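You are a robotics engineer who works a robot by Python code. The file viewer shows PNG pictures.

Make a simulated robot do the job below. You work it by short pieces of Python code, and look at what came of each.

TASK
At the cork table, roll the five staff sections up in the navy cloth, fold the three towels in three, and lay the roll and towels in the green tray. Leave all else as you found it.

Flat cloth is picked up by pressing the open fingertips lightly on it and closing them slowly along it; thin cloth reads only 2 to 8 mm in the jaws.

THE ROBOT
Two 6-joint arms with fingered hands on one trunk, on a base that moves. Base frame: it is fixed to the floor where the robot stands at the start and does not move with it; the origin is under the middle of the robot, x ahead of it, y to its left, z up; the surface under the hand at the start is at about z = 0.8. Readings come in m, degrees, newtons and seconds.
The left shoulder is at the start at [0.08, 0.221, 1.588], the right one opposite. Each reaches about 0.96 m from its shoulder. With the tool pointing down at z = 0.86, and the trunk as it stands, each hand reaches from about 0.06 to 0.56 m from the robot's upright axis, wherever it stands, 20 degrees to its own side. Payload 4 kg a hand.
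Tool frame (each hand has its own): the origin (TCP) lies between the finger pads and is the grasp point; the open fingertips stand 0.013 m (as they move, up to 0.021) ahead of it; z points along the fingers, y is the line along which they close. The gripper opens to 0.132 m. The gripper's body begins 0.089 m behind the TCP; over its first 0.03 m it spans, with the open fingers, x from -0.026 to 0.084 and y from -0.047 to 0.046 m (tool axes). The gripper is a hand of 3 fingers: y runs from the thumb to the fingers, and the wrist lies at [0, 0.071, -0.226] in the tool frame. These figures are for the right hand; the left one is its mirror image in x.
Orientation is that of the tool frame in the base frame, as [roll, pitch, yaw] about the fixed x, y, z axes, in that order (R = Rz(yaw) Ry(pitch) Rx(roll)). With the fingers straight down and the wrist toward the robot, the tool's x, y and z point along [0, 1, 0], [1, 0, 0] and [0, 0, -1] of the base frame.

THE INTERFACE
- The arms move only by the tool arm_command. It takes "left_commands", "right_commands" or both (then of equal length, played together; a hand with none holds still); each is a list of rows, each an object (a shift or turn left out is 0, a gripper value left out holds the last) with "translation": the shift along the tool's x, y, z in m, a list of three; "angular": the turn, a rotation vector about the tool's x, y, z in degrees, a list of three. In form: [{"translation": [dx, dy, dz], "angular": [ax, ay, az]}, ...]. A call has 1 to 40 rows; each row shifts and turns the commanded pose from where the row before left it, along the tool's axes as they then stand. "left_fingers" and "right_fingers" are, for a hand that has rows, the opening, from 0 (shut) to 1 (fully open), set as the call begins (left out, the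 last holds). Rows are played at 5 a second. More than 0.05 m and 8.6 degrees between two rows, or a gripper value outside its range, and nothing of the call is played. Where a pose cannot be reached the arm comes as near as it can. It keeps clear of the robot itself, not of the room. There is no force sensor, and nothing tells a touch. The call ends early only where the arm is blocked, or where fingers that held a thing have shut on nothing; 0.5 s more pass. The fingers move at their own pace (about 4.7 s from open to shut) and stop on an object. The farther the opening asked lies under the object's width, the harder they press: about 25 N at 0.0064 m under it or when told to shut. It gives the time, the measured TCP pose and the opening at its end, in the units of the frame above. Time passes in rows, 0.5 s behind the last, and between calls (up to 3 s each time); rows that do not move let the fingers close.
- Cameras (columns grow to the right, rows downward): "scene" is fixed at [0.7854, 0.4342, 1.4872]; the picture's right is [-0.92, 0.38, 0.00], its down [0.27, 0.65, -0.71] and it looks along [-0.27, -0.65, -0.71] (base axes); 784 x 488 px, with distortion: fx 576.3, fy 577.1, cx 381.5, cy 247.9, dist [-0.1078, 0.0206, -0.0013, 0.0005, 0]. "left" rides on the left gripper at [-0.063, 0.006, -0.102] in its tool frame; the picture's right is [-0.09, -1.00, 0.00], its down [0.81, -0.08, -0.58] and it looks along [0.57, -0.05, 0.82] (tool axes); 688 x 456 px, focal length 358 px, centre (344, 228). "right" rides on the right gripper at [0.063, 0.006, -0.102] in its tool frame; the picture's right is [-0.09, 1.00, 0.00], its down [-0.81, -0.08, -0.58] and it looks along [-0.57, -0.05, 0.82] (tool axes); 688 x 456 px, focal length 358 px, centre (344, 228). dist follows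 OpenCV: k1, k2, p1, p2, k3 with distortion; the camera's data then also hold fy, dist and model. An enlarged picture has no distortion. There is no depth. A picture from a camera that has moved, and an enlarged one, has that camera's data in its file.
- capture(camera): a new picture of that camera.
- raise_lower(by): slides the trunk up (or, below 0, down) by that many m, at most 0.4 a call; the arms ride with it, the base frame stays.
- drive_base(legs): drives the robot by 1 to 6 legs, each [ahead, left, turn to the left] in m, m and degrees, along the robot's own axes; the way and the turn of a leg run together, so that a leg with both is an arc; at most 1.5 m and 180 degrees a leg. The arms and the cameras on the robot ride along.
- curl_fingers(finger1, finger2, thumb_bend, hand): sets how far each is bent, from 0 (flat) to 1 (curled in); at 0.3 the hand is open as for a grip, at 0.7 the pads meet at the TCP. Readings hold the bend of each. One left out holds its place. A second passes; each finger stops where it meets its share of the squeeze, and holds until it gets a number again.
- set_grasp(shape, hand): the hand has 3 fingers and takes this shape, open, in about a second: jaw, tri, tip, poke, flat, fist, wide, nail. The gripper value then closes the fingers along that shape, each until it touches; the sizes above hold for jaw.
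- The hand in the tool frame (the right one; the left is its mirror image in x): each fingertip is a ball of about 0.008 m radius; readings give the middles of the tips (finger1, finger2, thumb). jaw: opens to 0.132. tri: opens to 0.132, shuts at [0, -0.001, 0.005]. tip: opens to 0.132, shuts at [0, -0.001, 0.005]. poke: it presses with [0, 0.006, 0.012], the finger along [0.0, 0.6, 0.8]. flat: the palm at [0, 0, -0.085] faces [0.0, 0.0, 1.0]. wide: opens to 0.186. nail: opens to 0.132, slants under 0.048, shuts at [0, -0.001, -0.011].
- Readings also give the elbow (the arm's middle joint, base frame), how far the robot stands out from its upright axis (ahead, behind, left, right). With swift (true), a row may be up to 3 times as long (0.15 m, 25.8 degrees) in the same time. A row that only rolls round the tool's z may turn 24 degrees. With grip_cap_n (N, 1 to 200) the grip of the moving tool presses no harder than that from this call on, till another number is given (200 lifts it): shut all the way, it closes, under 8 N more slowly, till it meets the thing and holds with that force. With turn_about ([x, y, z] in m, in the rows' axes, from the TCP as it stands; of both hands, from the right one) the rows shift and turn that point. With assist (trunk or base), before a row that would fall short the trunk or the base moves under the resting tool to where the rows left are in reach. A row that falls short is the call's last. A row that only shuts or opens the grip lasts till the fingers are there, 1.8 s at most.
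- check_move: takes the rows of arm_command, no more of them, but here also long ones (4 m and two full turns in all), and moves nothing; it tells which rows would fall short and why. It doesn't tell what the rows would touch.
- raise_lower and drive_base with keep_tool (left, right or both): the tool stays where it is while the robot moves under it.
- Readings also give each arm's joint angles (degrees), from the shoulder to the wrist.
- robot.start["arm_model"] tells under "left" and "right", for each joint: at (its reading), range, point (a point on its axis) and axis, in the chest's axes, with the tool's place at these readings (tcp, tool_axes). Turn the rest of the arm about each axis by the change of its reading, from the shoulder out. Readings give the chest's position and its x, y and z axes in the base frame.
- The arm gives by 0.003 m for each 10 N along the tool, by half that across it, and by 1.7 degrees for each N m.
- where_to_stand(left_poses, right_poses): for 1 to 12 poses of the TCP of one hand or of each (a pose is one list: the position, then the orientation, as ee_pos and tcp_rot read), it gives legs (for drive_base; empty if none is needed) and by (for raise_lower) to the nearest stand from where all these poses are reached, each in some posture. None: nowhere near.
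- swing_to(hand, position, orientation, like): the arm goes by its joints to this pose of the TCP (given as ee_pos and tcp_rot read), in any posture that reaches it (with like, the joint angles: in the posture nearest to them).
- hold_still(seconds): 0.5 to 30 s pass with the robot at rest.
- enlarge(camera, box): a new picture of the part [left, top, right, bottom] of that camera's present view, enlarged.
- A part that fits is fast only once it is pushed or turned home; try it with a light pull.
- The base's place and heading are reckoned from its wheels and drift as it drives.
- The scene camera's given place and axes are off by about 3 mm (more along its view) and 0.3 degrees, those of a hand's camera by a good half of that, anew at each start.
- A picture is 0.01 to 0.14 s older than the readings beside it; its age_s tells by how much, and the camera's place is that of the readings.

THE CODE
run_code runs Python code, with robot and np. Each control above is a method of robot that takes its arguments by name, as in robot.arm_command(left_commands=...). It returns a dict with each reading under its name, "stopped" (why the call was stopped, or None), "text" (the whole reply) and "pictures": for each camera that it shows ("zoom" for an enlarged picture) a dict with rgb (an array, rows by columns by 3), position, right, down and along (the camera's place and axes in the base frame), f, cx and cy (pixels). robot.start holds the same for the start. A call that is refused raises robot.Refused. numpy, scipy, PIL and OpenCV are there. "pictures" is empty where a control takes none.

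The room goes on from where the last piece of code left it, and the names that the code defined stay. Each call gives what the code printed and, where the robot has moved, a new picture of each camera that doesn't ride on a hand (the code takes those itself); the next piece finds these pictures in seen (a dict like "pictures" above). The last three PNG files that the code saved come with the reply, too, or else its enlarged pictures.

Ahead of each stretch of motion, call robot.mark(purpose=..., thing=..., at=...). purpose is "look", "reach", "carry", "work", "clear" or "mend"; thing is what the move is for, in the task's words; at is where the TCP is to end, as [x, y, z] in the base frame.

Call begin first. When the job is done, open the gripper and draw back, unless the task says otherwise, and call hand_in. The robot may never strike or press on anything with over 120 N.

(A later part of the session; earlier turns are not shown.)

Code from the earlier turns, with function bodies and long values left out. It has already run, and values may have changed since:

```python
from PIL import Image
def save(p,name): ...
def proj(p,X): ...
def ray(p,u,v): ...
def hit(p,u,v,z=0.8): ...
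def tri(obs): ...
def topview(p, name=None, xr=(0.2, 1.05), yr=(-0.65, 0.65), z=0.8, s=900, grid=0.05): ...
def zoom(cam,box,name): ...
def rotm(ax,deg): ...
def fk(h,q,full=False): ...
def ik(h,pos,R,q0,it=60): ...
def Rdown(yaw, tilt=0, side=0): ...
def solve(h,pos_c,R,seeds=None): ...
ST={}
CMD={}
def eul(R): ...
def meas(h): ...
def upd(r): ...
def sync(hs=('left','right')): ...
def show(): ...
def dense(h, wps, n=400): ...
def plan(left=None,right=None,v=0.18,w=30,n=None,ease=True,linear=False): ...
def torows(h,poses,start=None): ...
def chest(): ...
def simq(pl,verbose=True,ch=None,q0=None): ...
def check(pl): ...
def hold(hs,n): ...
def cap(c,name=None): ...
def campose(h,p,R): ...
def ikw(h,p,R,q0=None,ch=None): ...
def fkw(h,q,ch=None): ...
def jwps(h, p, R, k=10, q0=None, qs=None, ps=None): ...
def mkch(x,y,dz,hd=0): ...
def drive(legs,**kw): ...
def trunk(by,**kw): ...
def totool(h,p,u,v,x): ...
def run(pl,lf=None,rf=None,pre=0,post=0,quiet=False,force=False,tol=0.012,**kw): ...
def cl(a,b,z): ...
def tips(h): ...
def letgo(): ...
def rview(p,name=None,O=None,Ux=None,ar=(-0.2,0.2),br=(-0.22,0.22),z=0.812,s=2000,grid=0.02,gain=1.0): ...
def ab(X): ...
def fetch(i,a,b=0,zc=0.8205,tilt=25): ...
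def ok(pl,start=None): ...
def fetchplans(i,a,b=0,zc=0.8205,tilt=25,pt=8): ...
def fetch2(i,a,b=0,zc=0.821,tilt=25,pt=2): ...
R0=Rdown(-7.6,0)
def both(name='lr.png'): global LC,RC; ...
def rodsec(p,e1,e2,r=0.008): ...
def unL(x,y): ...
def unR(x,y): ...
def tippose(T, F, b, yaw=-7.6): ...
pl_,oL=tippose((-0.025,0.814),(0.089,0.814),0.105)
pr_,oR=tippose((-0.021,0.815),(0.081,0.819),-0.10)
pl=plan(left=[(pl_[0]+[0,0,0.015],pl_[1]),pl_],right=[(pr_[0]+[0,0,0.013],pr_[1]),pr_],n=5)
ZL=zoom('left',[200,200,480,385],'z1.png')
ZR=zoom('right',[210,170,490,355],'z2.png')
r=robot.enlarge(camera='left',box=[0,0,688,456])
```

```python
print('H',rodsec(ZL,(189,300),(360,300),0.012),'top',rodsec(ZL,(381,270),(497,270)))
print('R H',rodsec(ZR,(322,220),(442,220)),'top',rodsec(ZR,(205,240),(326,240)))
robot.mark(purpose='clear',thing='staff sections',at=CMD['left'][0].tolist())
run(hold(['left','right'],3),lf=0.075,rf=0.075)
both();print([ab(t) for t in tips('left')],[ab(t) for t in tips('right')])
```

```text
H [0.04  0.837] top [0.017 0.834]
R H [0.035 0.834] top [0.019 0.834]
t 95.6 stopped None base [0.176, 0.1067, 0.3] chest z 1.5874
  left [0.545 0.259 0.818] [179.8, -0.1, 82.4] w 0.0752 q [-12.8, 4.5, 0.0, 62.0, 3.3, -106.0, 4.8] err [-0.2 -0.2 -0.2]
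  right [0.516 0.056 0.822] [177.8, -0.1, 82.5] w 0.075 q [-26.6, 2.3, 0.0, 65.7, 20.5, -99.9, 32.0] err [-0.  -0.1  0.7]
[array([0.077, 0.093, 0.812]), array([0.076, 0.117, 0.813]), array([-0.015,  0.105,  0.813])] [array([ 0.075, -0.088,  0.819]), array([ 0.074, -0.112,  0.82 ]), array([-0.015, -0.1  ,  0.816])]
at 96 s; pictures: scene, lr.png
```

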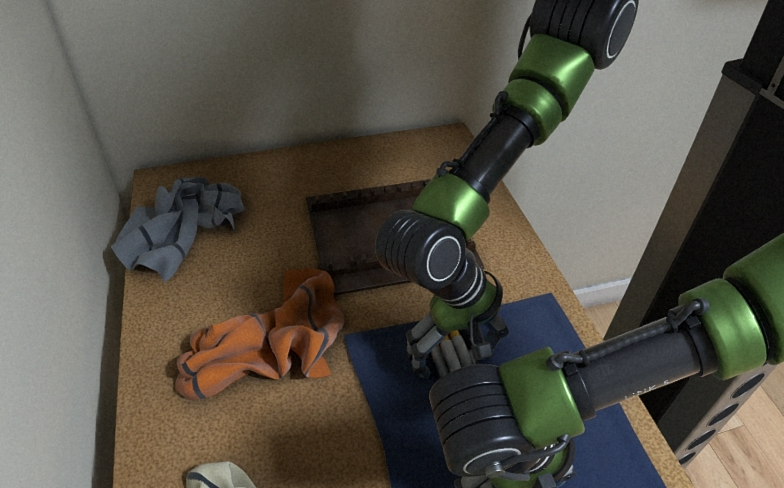

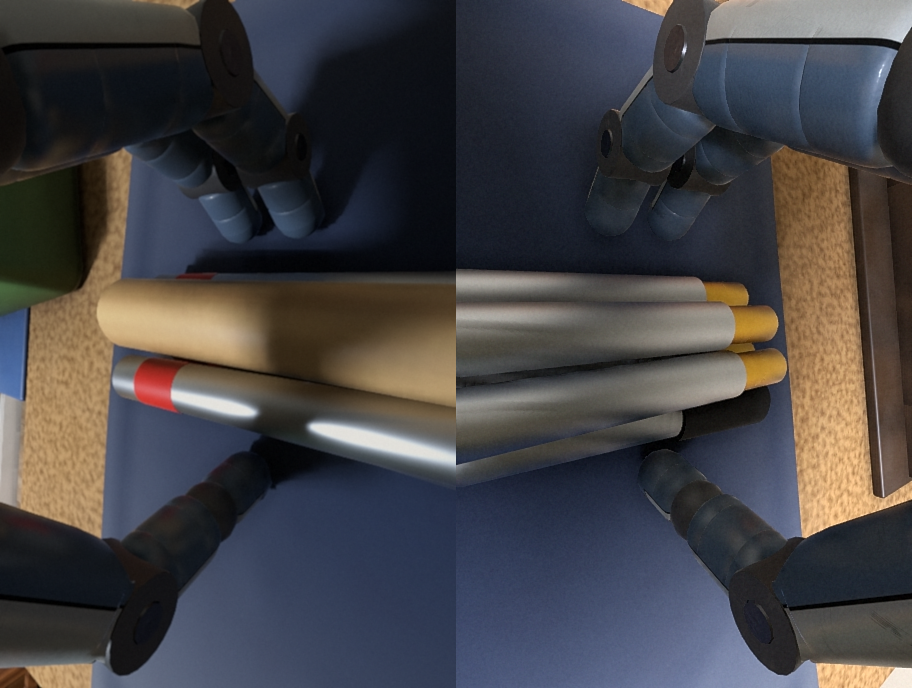

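```python
pl=plan(left=[(cl(0.032,0.105,0.85),Rdown(-7.6,2)),(cl(0.036,0.105,0.876),Rdown(-7.6,5))],right=[(cl(0.031,-0.10,0.85),Rdown(-7.6,3)),(cl(0.035,-0.10,0.872),Rdown(-7.6,5))],n=4)
run(pl,quiet=True)
robot.mark(purpose='reach',thing='navy cloth',at=cl(0.145,0.11,0.814).tolist())
pl=plan(left=[(cl(0.09,0.107,0.876),Rdown(-7.6,3)),(cl(0.143,0.11,0.853),R0)],right=[(cl(0.09,-0.104,0.874),Rdown(-7.6,3)),(cl(0.143,-0.108,0.853),R0)],n=7)
run(pl,lf=0.034,rf=0.034)
both()
a=rview(LC,ar=(-0.02,0.22),br=(0.02,0.24),z=0.803,s=2200,gain=1.3);b=rview(RC,ar=(-0.02,0.22),br=(-0.24,-0.02),z=0.803,s=2200,gain=1.3)
Image.fromarray(np.hstack([a,b])).save('tl.png')
```

```text
t 100.0 stopped None base [0.176, 0.1067, 0.3] chest z 1.5874
  left [0.655 0.248 0.853] [179.8, -0.2, 82.4] w 0.0336 q [-11.2, 22.5, 0.0, 43.2, 2.0, -105.3, 3.3] err [-0.6 -0.6  0.2]
  right [0.626 0.033 0.854] [179.9, -0.1, 82.5] w 0.0353 q [-17.2, 18.3, 0.0, 49.8, 16.2, -104.5, 23.7] err [-0.5 -0.   0.7]
at 100 s; pictures: scene, lr.png, tl.png
```

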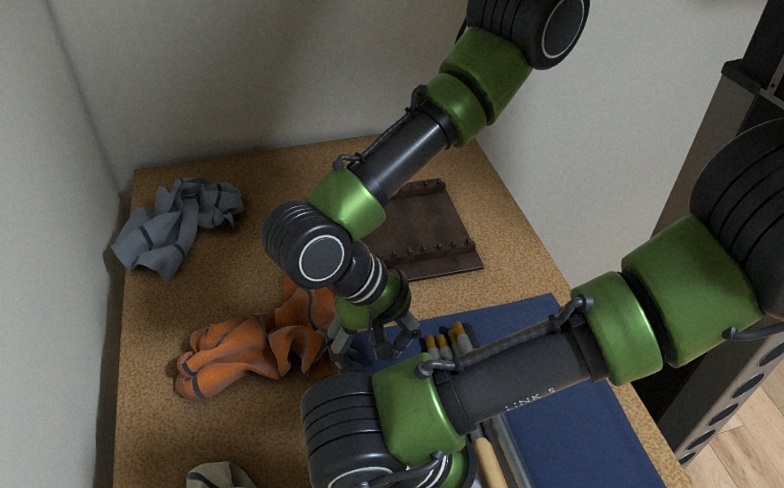

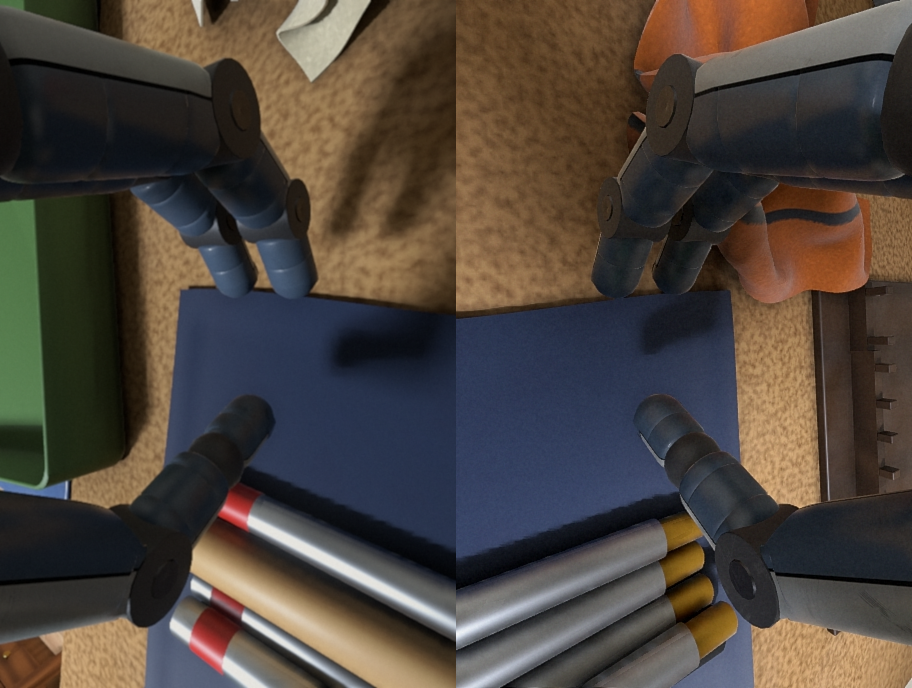

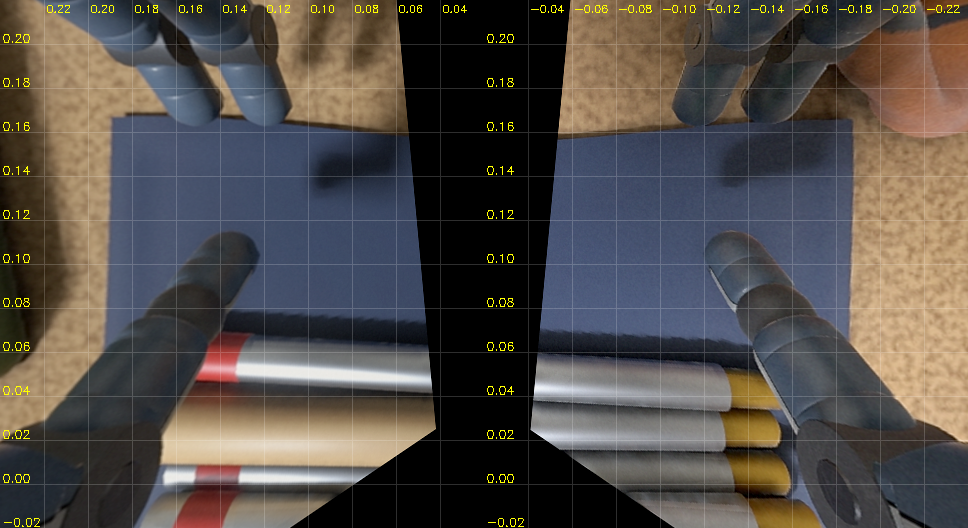

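```python
ZL=zoom('left',[430,130,688,400],'z1.png');ZR=zoom('right',[0,110,260,380],'z2.png');ZS=zoom('scene',[380,290,600,488],'z3.png')
```

```text
at 100 s; pictures: z1.png, z2.png, z3.png
```

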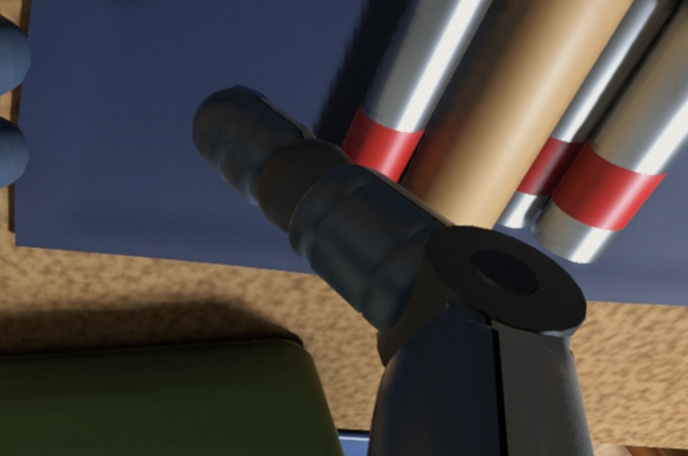

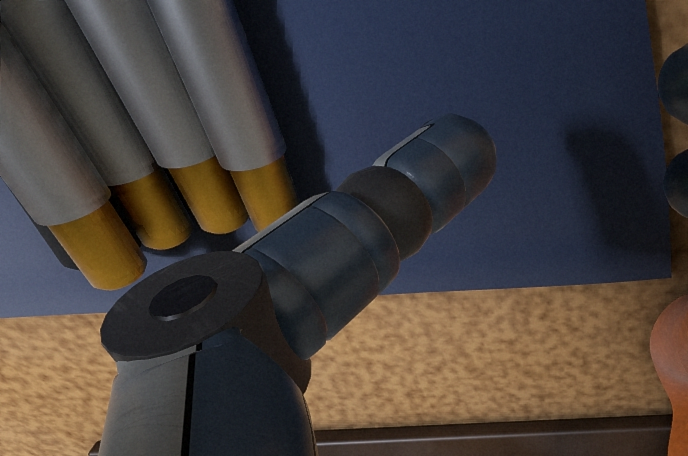

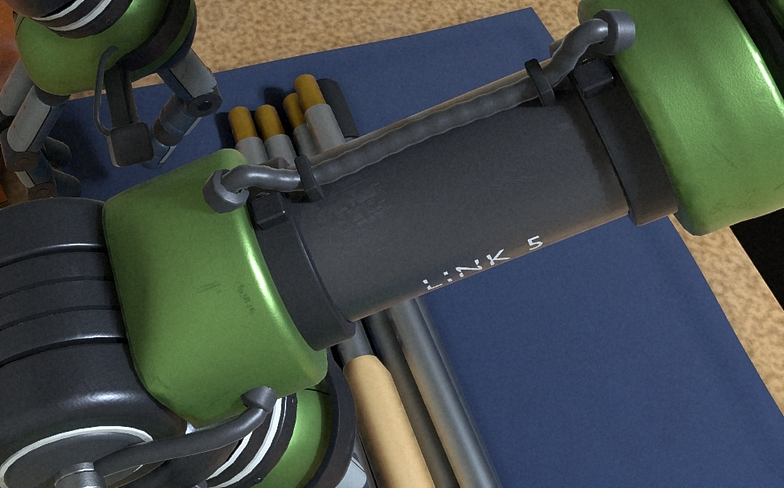

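```python
trunk(-0.03)
Rm=Rdown(-7.6,-1)
A=[(cl(0.151,0.11,0.8135),Rm),(cl(0.149,-0.102,0.8135),Rm)]
pl=plan(left=[(A[0][0]+[0,0,0.007],Rm),A[0]],right=[(A[1][0]+[0,0,0.007],Rm),A[1]],n=4);print(ok(pl))
run(pl,lf=0.032,rf=0.032)
def abt(h): return np.array([ab(t) for t in tips(h)]).round(4).tolist()
print(abt('left'),abt('right'),ST['left_fingertips'],ST['right_fingertips'])
both()
```

```text
t 101.2 stopped None base [0.176, 0.1067, 0.3] chest z 1.5581
  left [0.656 0.248 0.823] [179.8, -0.2, 82.4] w 0.0338 q [-11.2, 22.7, 0.0, 42.8, 2.0, -105.1, 3.3] err [0. 0. 0.]
  right [0.626 0.033 0.824] [179.9, -0.1, 82.5] w 0.0353 q [-17.2, 18.4, 0.0, 49.5, 16.2, -104.3, 23.7] err [0. 0. 0.]
OK
t 102.5 stopped None base [0.176, 0.1067, 0.3] chest z 1.5583
  left [0.664 0.248 0.815] [-179.0, 0.0, 82.4] w 0.0321 q [-10.9, 29.0, 0.0, 30.0, 2.0, -99.9, 2.7] err [0.8 0.3 1.4]
  right [0.634 0.038 0.815] [-178.7, 0.1, 82.5] w 0.0329 q [-17.3, 23.5, 0.0, 39.5, 16.3, -101.0, 22.6] err [ 0.7 -0.1  1.8]
[[0.1751, 0.0986, 0.8094], [0.1755, 0.1223, 0.8092], [0.1267, 0.1107, 0.8116]] [[0.1732, -0.0903, 0.8098], [0.1726, -0.1141, 0.8095], [0.1245, -0.1017, 0.8117]] [[-0.0118, 0.0235, 0.0051], [0.0119, 0.0239, 0.0053], [0.0003, -0.025, 0.0037]] [[0.0117, 0.0236, 0.0049], [-0.0121, 0.023, 0.0053], [0.0003, -0.0251, 0.0042]]
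at 103 s; pictures: scene, lr.png
```

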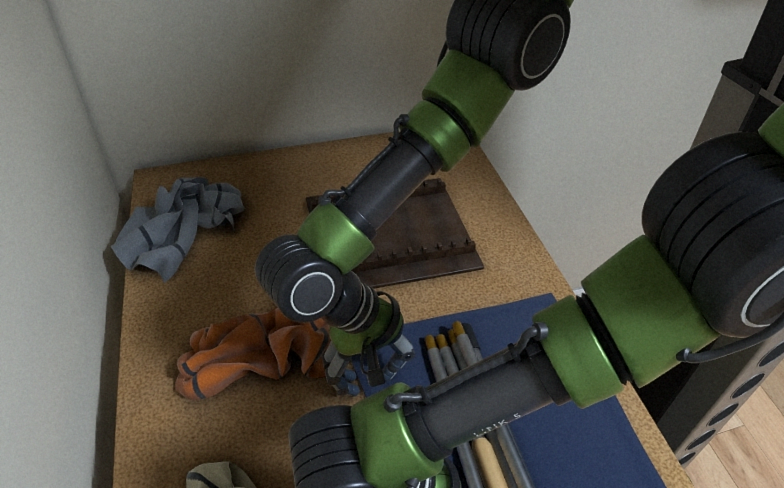

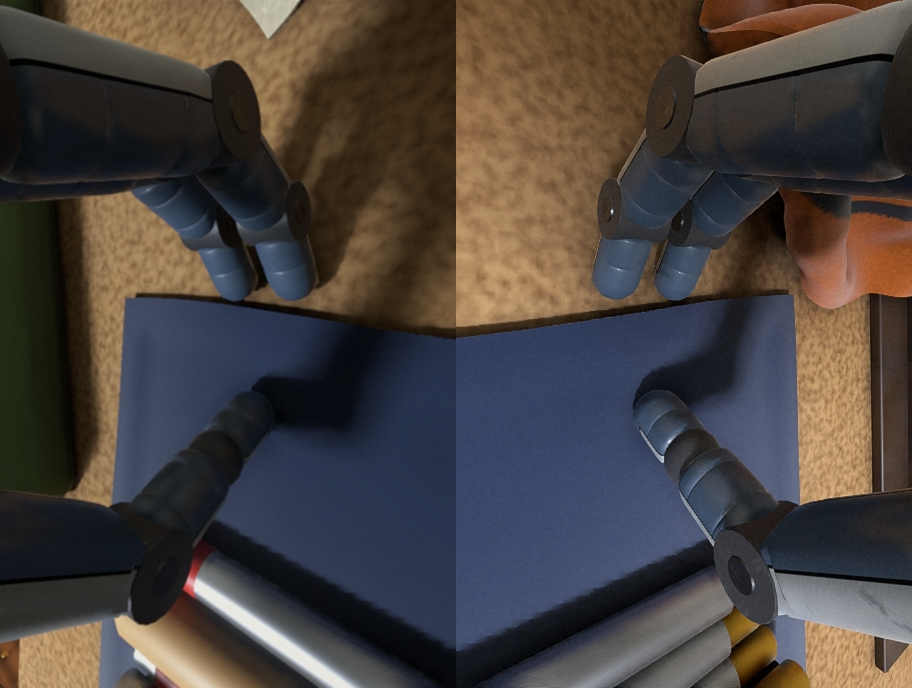

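```python
robot.mark(purpose='work',thing='navy cloth',at=cl(0.137,0.11,0.814).tolist())
pl=plan(left=[(cl(0.138,0.11,0.8135),Rm)],right=[(cl(0.136,-0.102,0.8135),Rm)],n=5,ease=False)
run(pl,lf=0,rf=0,grip_cap_n=20,post=1)
print(abt('left'),abt('right'),ST['left_fingertips'],ST['right_fingertips'])
both()
```

```text
t 104.3 stopped None base [0.1761, 0.1067, 0.3] chest z 1.5581
  left [0.653 0.25  0.815] [-179.0, -0.1, 82.4] w 0.0006 q [-10.9, 24.7, 0.0, 37.7, 2.0, -103.2, 2.8] err [1.8 0.1 1.8]
  right [0.623 0.04  0.816] [-178.8, 0.1, 82.4] w 0.0032 q [-17.9, 20.4, 0.0, 44.7, 16.9, -102.7, 23.8] err [ 1.7 -0.2  2.4]
[[0.1436, 0.0982, 0.8104], [0.1441, 0.1218, 0.8091], [0.1264, 0.1101, 0.811]] [[0.1467, -0.0899, 0.809], [0.145, -0.1137, 0.8096], [0.1243, -0.1018, 0.8113]] [[-0.0122, 0.004, 0.0048], [0.0114, 0.0045, 0.0061], [-0.0003, -0.0133, 0.0045]] [[0.0121, 0.0091, 0.0067], [-0.0117, 0.0074, 0.0062], [0.0002, -0.0133, 0.0049]]
at 104 s; pictures: scene, lr.png
```

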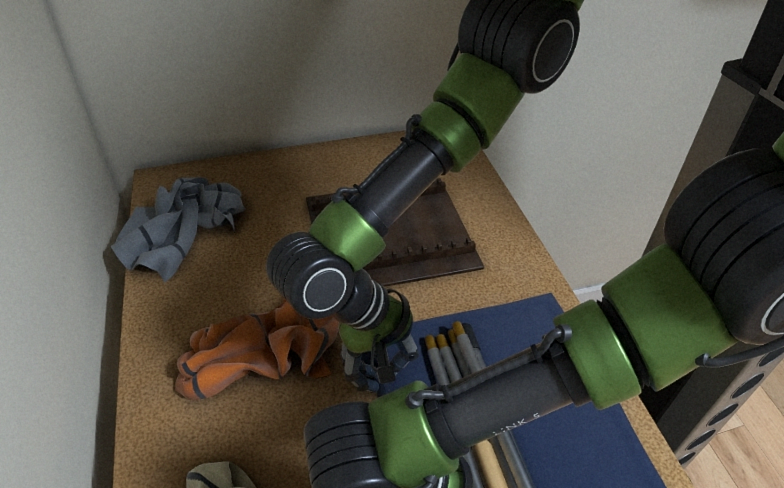

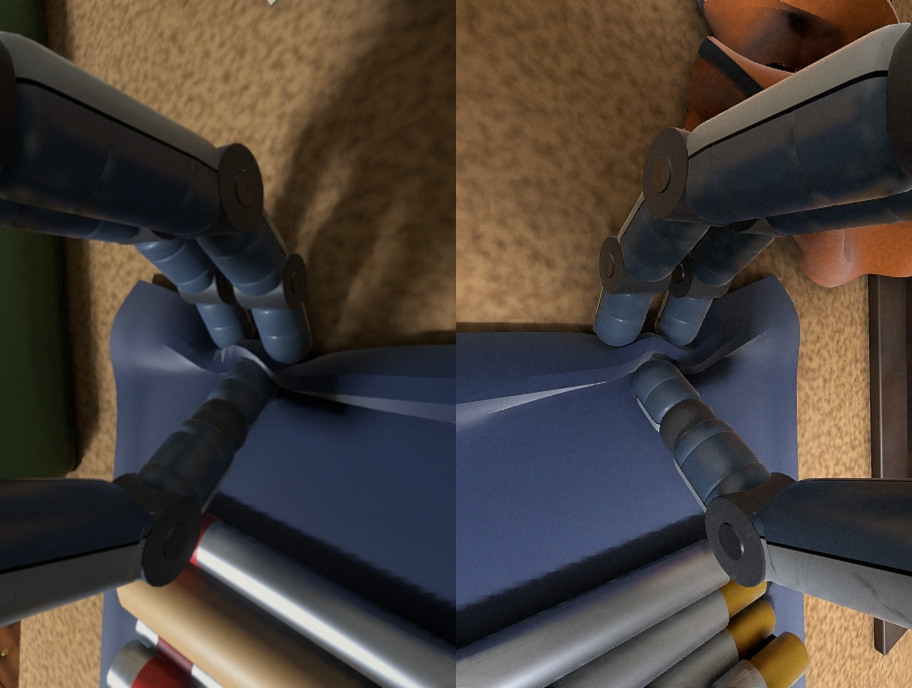

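```python
def pin(a,z,b,t,yaw=-7.6):
    R=Rdown(yaw,t);return (cl(a,b,z)-R[:,2]*0.005+R[:,1]*0.003,R)
path=[(0.130,0.826,2),(0.118,0.848,6),(0.09,0.872,12),(0.06,0.882,20),(0.03,0.882,27),(0.005,0.871,34)]
pl=plan(left=[pin(a,z,0.11,t) for a,z,t in path],right=[pin(a-0.003,z,-0.102,t) for a,z,t in path],v=0.08,w=25)
simq(pl);print(ok(pl))
run(pl)
both();ZS=zoom('scene',[380,290,600,488],'z3.png')
```

```text
left n 14 maxerr 0.0001@13 qmin [ -15.  -25.    0.   39.    1. -113.    3.] qmax [-11.  24.   0. 105.   2. -86.   8.] maxstep 10.0 end elbow/wrist [[0.13, 0.36, 1.2], [0.45, 0.28, 1.1]]
right n 14 maxerr 0.0001@13 qmin [ -47.  -20.    0.   46.    5. -109.   24.] qmax [-18.  20.   0. 101.  17. -85.  54.] maxstep 8.0 end elbow/wrist [[0.2, -0.18, 1.19], [0.42, 0.07, 1.1]]
OK
t 108.5 stopped None base [0.176, 0.1067, 0.3] chest z 1.5581
  left [0.518 0.268 0.878] [145.9, 0.3, 82.4] w 0.0 q [-14.8, -25.7, 0.0, 105.2, 0.9, -85.4, 6.9] err [-0.4  0.6  0.9]
  right [0.488 0.058 0.878] [146.2, 0.0, 82.2] w 0.0008 q [-47.6, -19.5, 0.0, 101.3, 5.1, -85.3, 55.0] err [0.2 0.4 1.6]
at 108 s; pictures: scene, lr.png, z3.png
```

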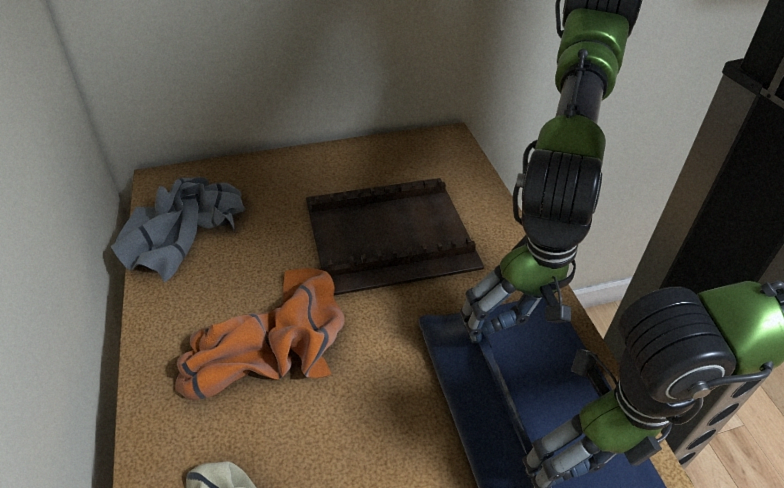

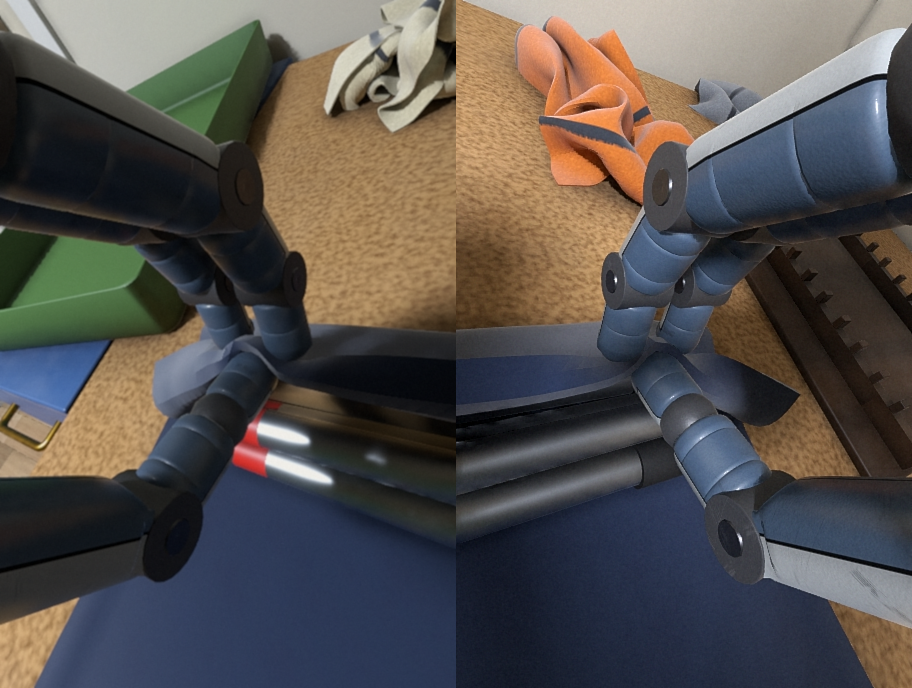

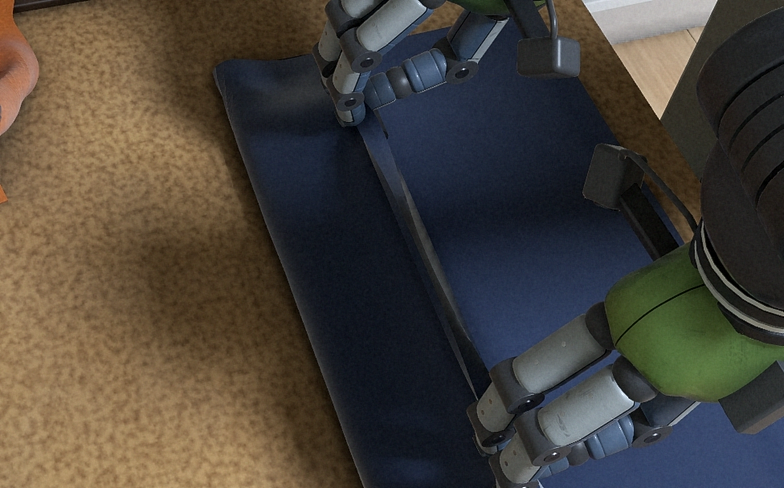

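```python
print('L near',rodsec(LC,unL(300,458),unL(296,488)),'L top',rodsec(LC,unL(330,430),unL(326,466)))
print('R near',rodsec(RC,unR(560,462),unR(566,505)),'R top',rodsec(RC,unR(560,417),unR(565,461)))
for z in(0.812,0.815): print(ab(hit(LC,*unL(298,473),z)),ab(hit(RC,*unR(563,483),z)))
print('fold',ab(hit(ZS,215,75,0.815)),ab(hit(ZS,290,290,0.815)),ab(hit(ZS,365,480,0.815)))
print(ST['left_fingertips'],ST['right_fingertips'])
```

```text
L near [-0.01   0.767] L top [-0.002  0.804]
R near [-0.02   0.817] R top [-0.008  0.833]
[-0.019  0.106  0.812] [-0.019 -0.077  0.812]
[-0.019  0.105  0.815] [-0.02  -0.076  0.815]
fold [ 0.06  -0.178  0.815] [ 0.065 -0.028  0.815] [0.064 0.079 0.815]
[[-0.0122, 0.004, 0.0048], [0.0128, 0.0041, 0.0056], [-0.0008, -0.0114, 0.0032]] [[0.0113, 0.0031, 0.0043], [-0.012, 0.0029, 0.0041], [0.0, -0.0106, 0.0024]]
at 108 s; pictures: none, as the robot has not moved
```

```python
pl=plan(left=[pin(-0.009,0.856,0.11,36)],right=[pin(-0.010,0.856,-0.102,36)],n=3)
run(pl,quiet=True)
robot.mark(purpose='clear',thing='navy cloth',at=cl(-0.03,0.11,0.875).tolist())
path=[(-0.012,0.858,34),(-0.028,0.862,26),(-0.036,0.88,18)]
pl=plan(left=[pin(a,z,0.11,t) for a,z,t in path],right=[pin(a,z,-0.102,t) for a,z,t in path],n=7)
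print(ok(pl))
run(pl,lf=0.045,rf=0.045,pre=1)
both();ZS=zoom('scene',[380,290,600,488],'z3.png')
```

```text
OK
t 113.3 stopped None base [0.176, 0.1067, 0.3] chest z 1.5581
  left [0.48  0.274 0.886] [162.0, 0.1, 82.4] w 0.0454 q [-14.1, -22.5, 0.0, 106.3, 2.5, -105.6, 6.5] err [0.2 0.9 0.1]
  right [0.452 0.063 0.887] [161.9, 0.2, 82.3] w 0.045 q [-42.6, -17.7, 0.0, 103.0, 16.8, -99.4, 51.2] err [0.2 0.2 1.5]
at 113 s; pictures: scene, lr.png, z3.png
```

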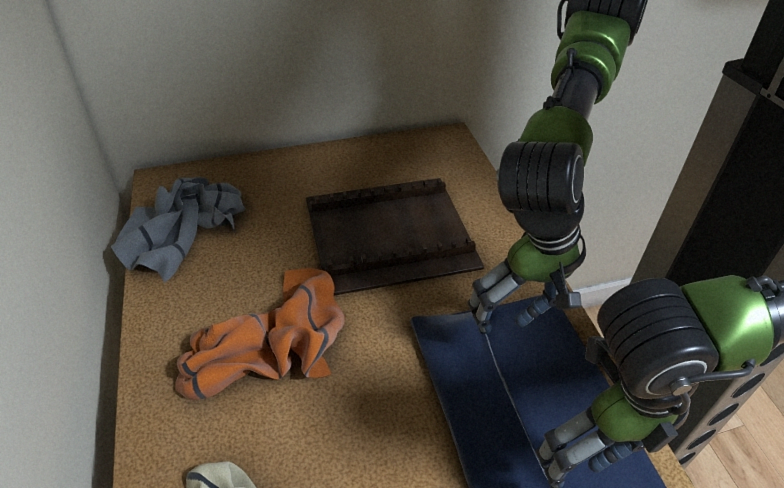

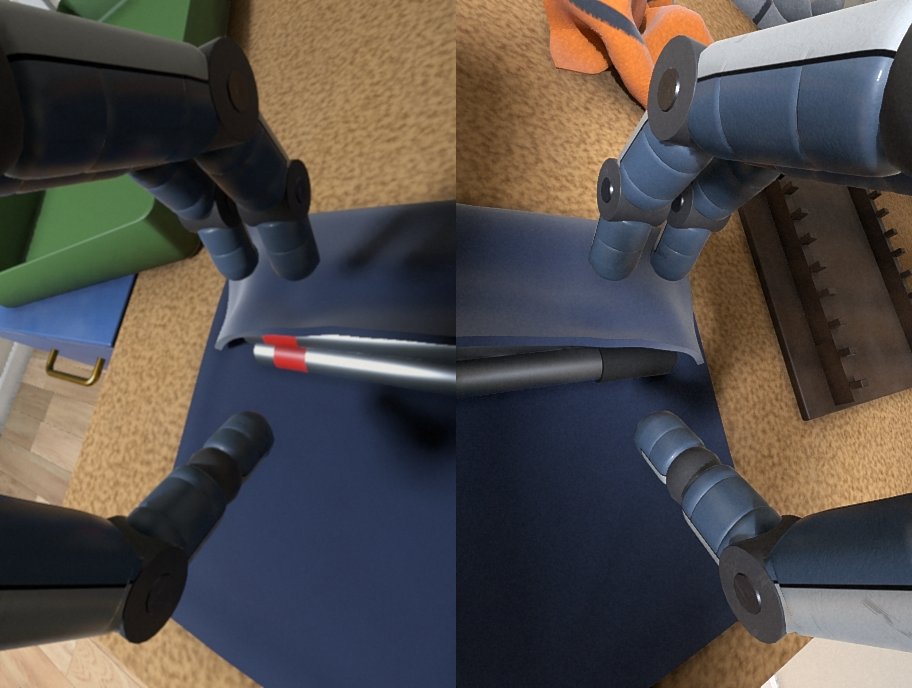

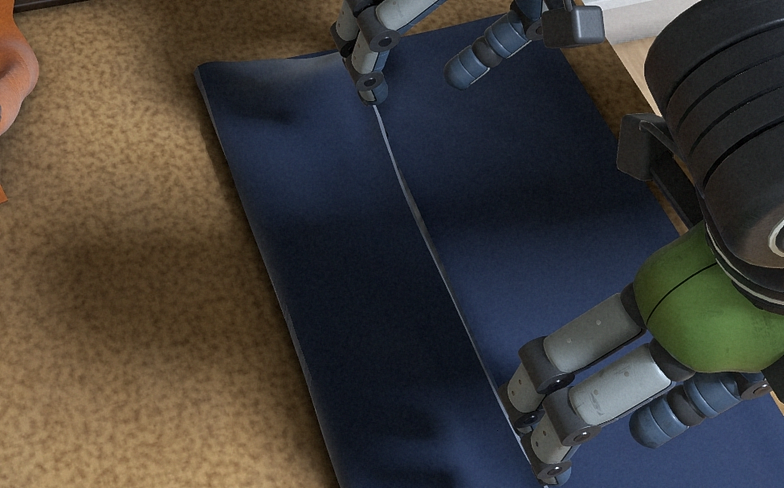

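```python
print('fold',ab(hit(ZS,196,72,0.815)),ab(hit(ZS,272,285,0.815)),ab(hit(ZS,343,480,0.815)))
print('F',ab(hit(LC,*unL(292,361),0.813)),ab(hit(LC,*unL(440,376),0.813)),ab(hit(RC,*unR(620,364),0.816)),ab(hit(RC,*unR(470,376),0.815)))
zoom('left',[290,200,450,330],'z1.png');zoom('right',[260,130,400,270],'z2.png');
```

```text
fold [ 0.071 -0.183  0.815] [ 0.073 -0.033  0.815] [0.075 0.076 0.815]
F [-0.022  0.128  0.813] [-0.021  0.06   0.813] [-0.025 -0.119  0.816] [-0.021 -0.051  0.815]
at 113 s; pictures: z1.png, z2.png
```

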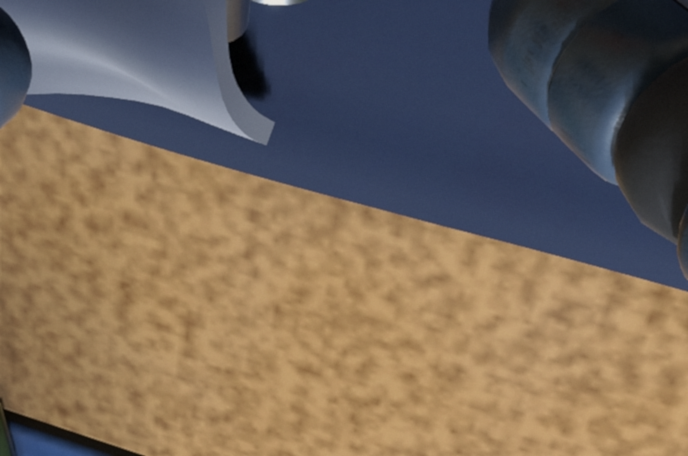

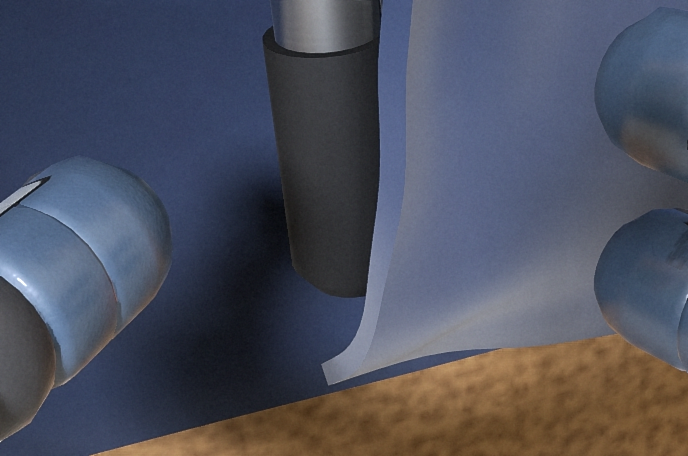

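```python
robot.mark(purpose='work',thing='navy cloth and staff sections',at=cl(0.045,0.105,0.818).tolist())
def sym(path,bl=0.105,br=-0.10,da=0):
    return dict(left=[(cl(a,bl,z),Rdown(-7.6,t)) for a,z,t in path],right=[(cl(a+da,br,z),Rdown(-7.6,t)) for a,z,t in path])
pl=plan(**sym([(0.0,0.882,12),(0.022,0.862,7)]),n=9);print(ok(pl))
run(pl,lf=0.12,rf=0.12,quiet=True)
print(ST['left_width'],ST['right_width'])
pl=plan(**sym([(0.022,0.838,3),(0.022,0.8185,0)]),n=5);print(ok(pl))
run(pl);print(abt('left'),abt('right'))
both()
```

```text
OK
0.1195 0.1186
OK
t 117.7 stopped None base [0.176, 0.1067, 0.3] chest z 1.5581
  left [0.535 0.261 0.819] [179.9, 0.0, 82.4] w 0.1195 q [-12.8, 0.3, 0.0, 72.3, 3.4, -112.3, 5.1] err [-0.5  0.5  0.1]
  right [0.508 0.057 0.82 ] [-179.9, 0.0, 82.4] w 0.1186 q [-26.5, 0.6, 0.0, 72.1, 22.2, -106.2, 34.1] err [-0.2  0.1  1. ]
[[0.0891, 0.0941, 0.8148], [0.0893, 0.1168, 0.8131], [-0.0473, 0.1059, 0.8149]] [[0.0892, -0.0877, 0.8142], [0.0896, -0.1116, 0.8144], [-0.0467, -0.0997, 0.8157]]
at 118 s; pictures: scene, lr.png
```

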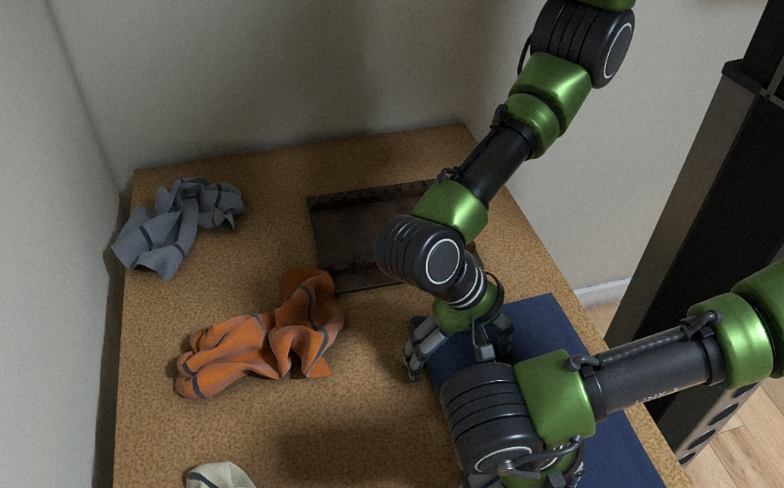

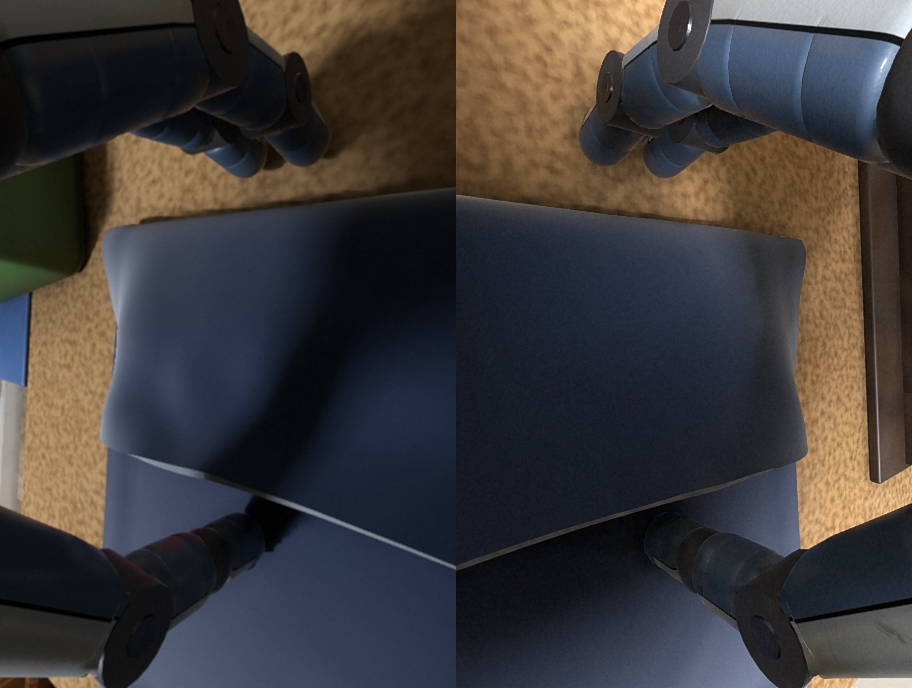

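```python
pl=plan(**sym([(0.039,0.8175,0)]),n=8,ease=False)
run(pl,lf=0.054,rf=0.054,grip_cap_n=14,post=1);print(abt('left'),abt('right'))
both()
```

```text
t 120.3 stopped None base [0.176, 0.1067, 0.3] chest z 1.5581
  left [0.552 0.258 0.818] [179.9, 0.0, 82.4] w 0.0496 q [-12.6, 3.2, 0.0, 68.9, 3.3, -111.8, 4.9] err [-0.1  0.3  0.5]
  right [0.525 0.054 0.818] [180.0, 0.0, 82.4] w 0.0511 q [-25.0, 3.0, 0.0, 69.2, 21.2, -106.1, 32.5] err [ 0.2 -0.2  0.9]
[[0.0688, 0.093, 0.8118], [0.0695, 0.1168, 0.8123], [0.0014, 0.1056, 0.8142]] [[0.0649, -0.088, 0.8134], [0.0647, -0.1118, 0.8138], [-0.0022, -0.1002, 0.8138]]
at 120 s; pictures: scene, lr.png
```

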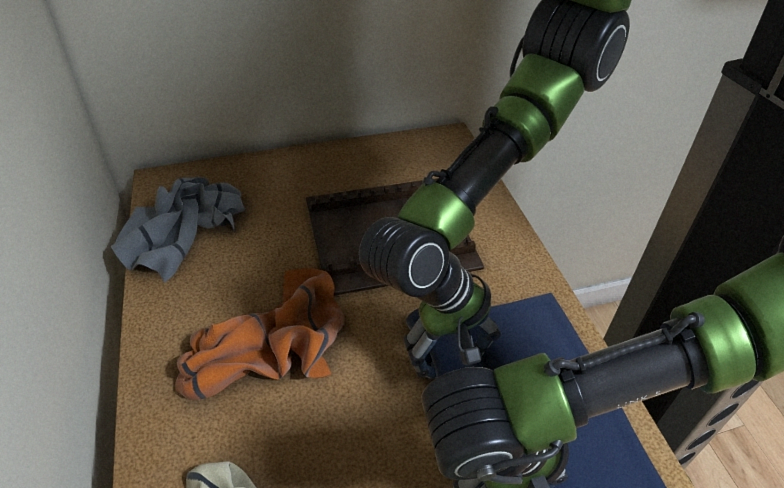

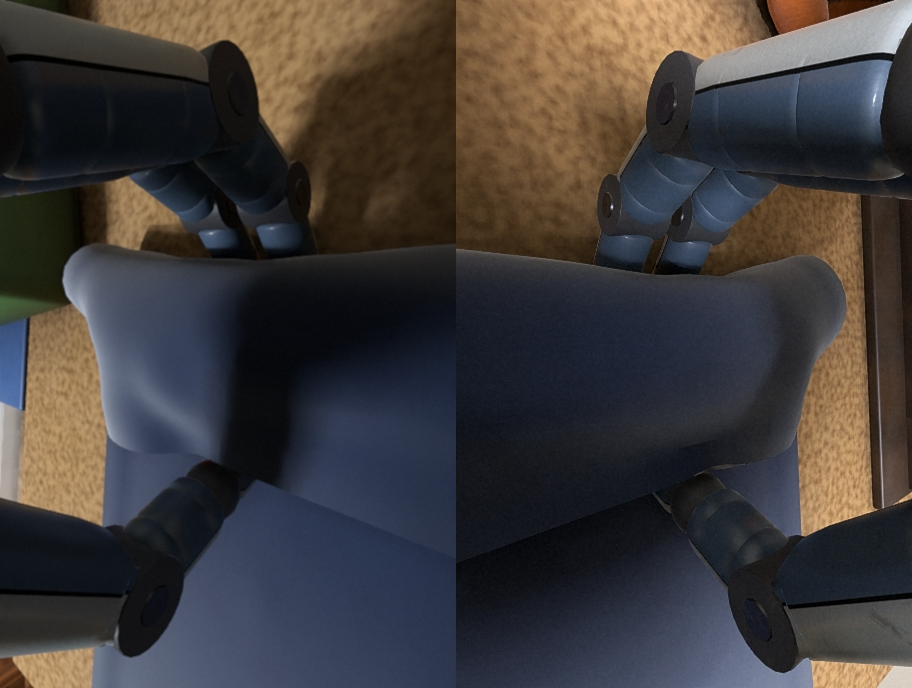

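```python
S3=cap('scene');ZS2=zoom('scene',[500,280,700,488],'z1.png')
rview(ZS2,'tl.png',ar=(-0.24,-0.02),br=(-0.22,0.2),z=0.803,s=2200,gain=1.3)
def chain(*steps):
    # plan several moves one after the other without moving
    sv=dict(CMD);out=[]
    for kw in steps:
        pl=plan(**kw);out.append(pl)
        for h in pl:CMD[h]=pl[h][-1]
    CMD.update(sv);return out
def cat(pls):
    hs=set().union(*[set(p) for p in pls]);last=dict(CMD);o={h:[] for h in hs}
    for p in pls:
        n=len(next(iter(p.values())))
        for h in hs:
            o[h]+=list(p[h]) if h in p else [last[h]]*n;last[h]=o[h][-1]
    return o
def pinsym(path,bl=0.11,br=-0.102,da=0,yo=0.0):
    f=lambda a,z,b,t:(cl(a,b,z)-Rdown(-7.6,t)[:,2]*0.005+Rdown(-7.6,t)[:,1]*yo,Rdown(-7.6,t))
    return dict(left=[f(a,z,bl,t) for a,z,t in path],right=[f(a+da,z,br,t) for a,z,t in path])
steps=[dict(**sym([(0.034,0.84,3),(0.03,0.878,11)]),n=4),
 dict(**sym([(-0.04,0.885,12),(-0.12,0.862,7),(-0.154,0.835,4),(-0.154,0.8135,3.5)],0.11,-0.102),v=0.2),
 dict(**sym([(-0.141,0.8135,3.5)],0.11,-0.102),n=5,ease=False),
 dict(**pinsym([(-0.132,0.83,5),(-0.11,0.868,9),(-0.07,0.902,15),(-0.02,0.918,19),(0.035,0.913,18),(0.07,0.889,12),(0.09,0.856,6),(0.097,0.836,3)]),v=0.14),
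 dict(**sym([(0.108,0.841,3),(0.128,0.843,3),(0.135,0.87,7)],0.11,-0.102),n=6)]
PL=chain(*steps);full=cat(PL);simq(full);print(ok(full))
```

```text
left n 38 maxerr 0.0035@28 qmin [ -17.  -29.    0.   58.    2. -115.    4.] qmax [ -11.   15.    0.  113.    6. -104.    9.] maxstep 10.0 end elbow/wrist [[0.37, 0.31, 1.2], [0.69, 0.24, 1.1]]
right n 38 maxerr 0.0002@3 qmin [ -54.  -21.    0.   61.   15. -111.   27.] qmax [-19.  13.   0. 109.  32. -90.  59.] maxstep 10.0 end elbow/wrist [[0.35, -0.08, 1.2], [0.66, 0.03, 1.1]]
OK
at 120 s; pictures: scene, z1.png, tl.png
```

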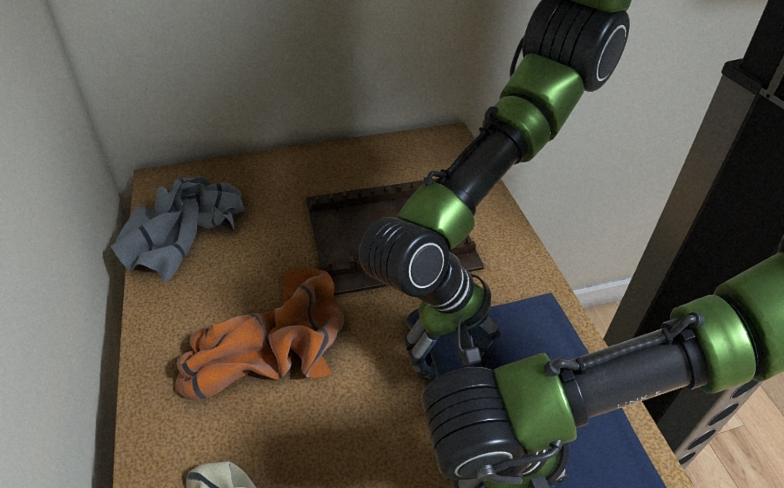

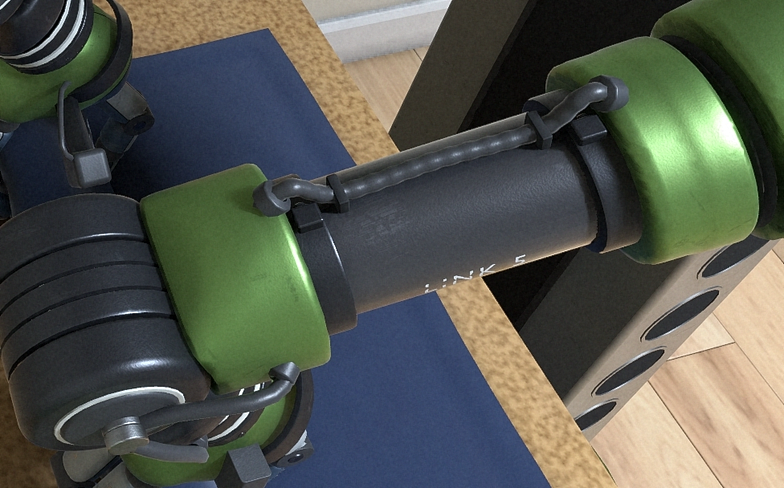

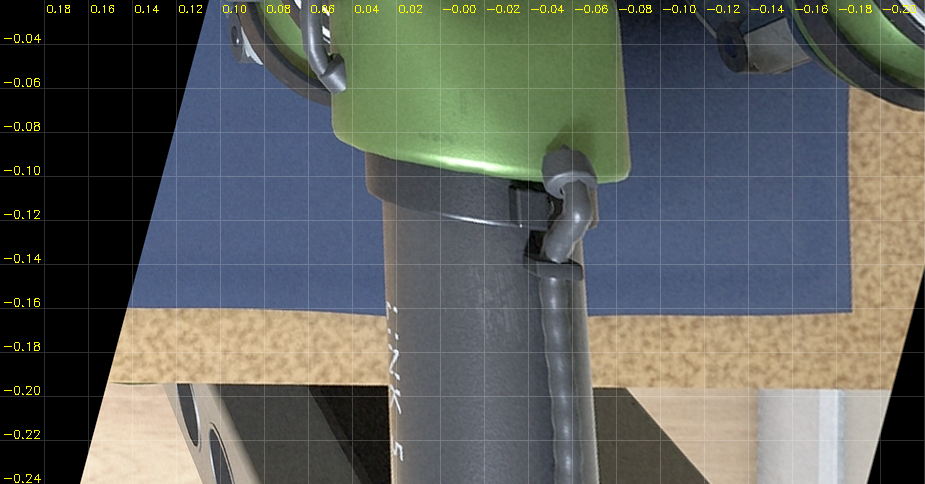

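```python
steps=[dict(**sym([(0.034,0.84,3),(0.03,0.878,11)]),n=4),
 dict(**sym([(-0.04,0.885,12),(-0.12,0.862,7),(-0.152,0.835,4),(-0.152,0.8135,3.5)],0.11,-0.102,-0.002),v=0.2),
 dict(**sym([(-0.139,0.8135,3.5)],0.11,-0.102,-0.002),n=5,ease=False),
 dict(**pinsym([(-0.132,0.83,5),(-0.11,0.868,10),(-0.07,0.902,17),(-0.02,0.918,21),(0.035,0.913,20),(0.07,0.889,14),(0.088,0.858,7),(0.094,0.84,4)]),v=0.14)]
robot.mark(purpose='reach',thing='navy cloth',at=cl(-0.152,0.11,0.8135).tolist())
run({h:[(CMD[h][0]+[-0.002,0,0.001],CMD[h][1])]*1+[(CMD[h][0]+[-0.004,0,0.003],CMD[h][1])] for h in CMD},lf=0.074,rf=0.074,quiet=True)
run(plan(**steps[0]),quiet=True)
run(plan(**steps[1]),lf=0.032,rf=0.032);print(abt('left'),abt('right'))
robot.mark(purpose='work',thing='navy cloth',at=cl(0.094,0.11,0.845).tolist())
run(plan(**steps[2]),lf=0,rf=0,grip_cap_n=20,post=1);print(abt('left'),abt('right'))
both('a.png')
run(plan(**steps[3]))
both('b.png');ZS=zoom('scene',[330,290,560,488],'z3.png')
```

```text
t 125.0 stopped None base [0.1761, 0.1067, 0.3] chest z 1.5584
  left [0.362 0.289 0.816] [176.4, 0.1, 82.3] w 0.0319 q [-16.4, -26.8, 0.0, 95.2, 5.3, -104.4, 8.1] err [-0.9  0.5  2.2]
  right [0.332 0.079 0.816] [176.5, 0.2, 82.5] w 0.0308 q [-54.6, -18.9, 0.0, 90.2, 31.7, -90.3, 57.1] err [-1.   0.4  2.7]
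[[-0.1287, 0.0981, 0.812], [-0.1283, 0.1224, 0.8122], [-0.1772, 0.1104, 0.8107]] [[-0.1309, -0.0892, 0.812], [-0.1307, -0.1131, 0.8119], [-0.1798, -0.1032, 0.8106]]
t 126.7 stopped None base [0.1761, 0.1067, 0.3] chest z 1.5582
  left [0.377 0.286 0.817] [176.1, 0.1, 82.4] w 0.0 q [-15.8, -25.0, 0.0, 94.4, 5.0, -105.2, 7.7] err [ 0.7 -0.   3. ]
  right [0.346 0.077 0.817] [176.4, 0.0, 82.3] w 0.0006 q [-51.6, -18.1, 0.0, 89.8, 30.7, -91.9, 54.9] err [-0.5  0.5  3.3]
[[-0.133, 0.0972, 0.8109], [-0.1329, 0.1222, 0.8106], [-0.1512, 0.1097, 0.811]] [[-0.1321, -0.0901, 0.8116], [-0.1304, -0.1138, 0.8115], [-0.1536, -0.1009, 0.8107]]
t 130.8 stopped None base [0.176, 0.1067, 0.3] chest z 1.5581
  left [0.606 0.256 0.845] [176.1, 0.2, 82.6] w 0.0 q [-11.3, 7.6, 0.0, 69.2, 2.5, -112.7, 3.8] err [-0.6 -0.   0.3]
  right [0.578 0.045 0.846] [175.9, 0.1, 82.2] w 0.0013 q [-21.9, 6.0, 0.0, 71.3, 17.8, -108.5, 30.8] err [-0.5 -0.2  1.2]
at 131 s; pictures: scene, a.png, b.png, z3.png
```

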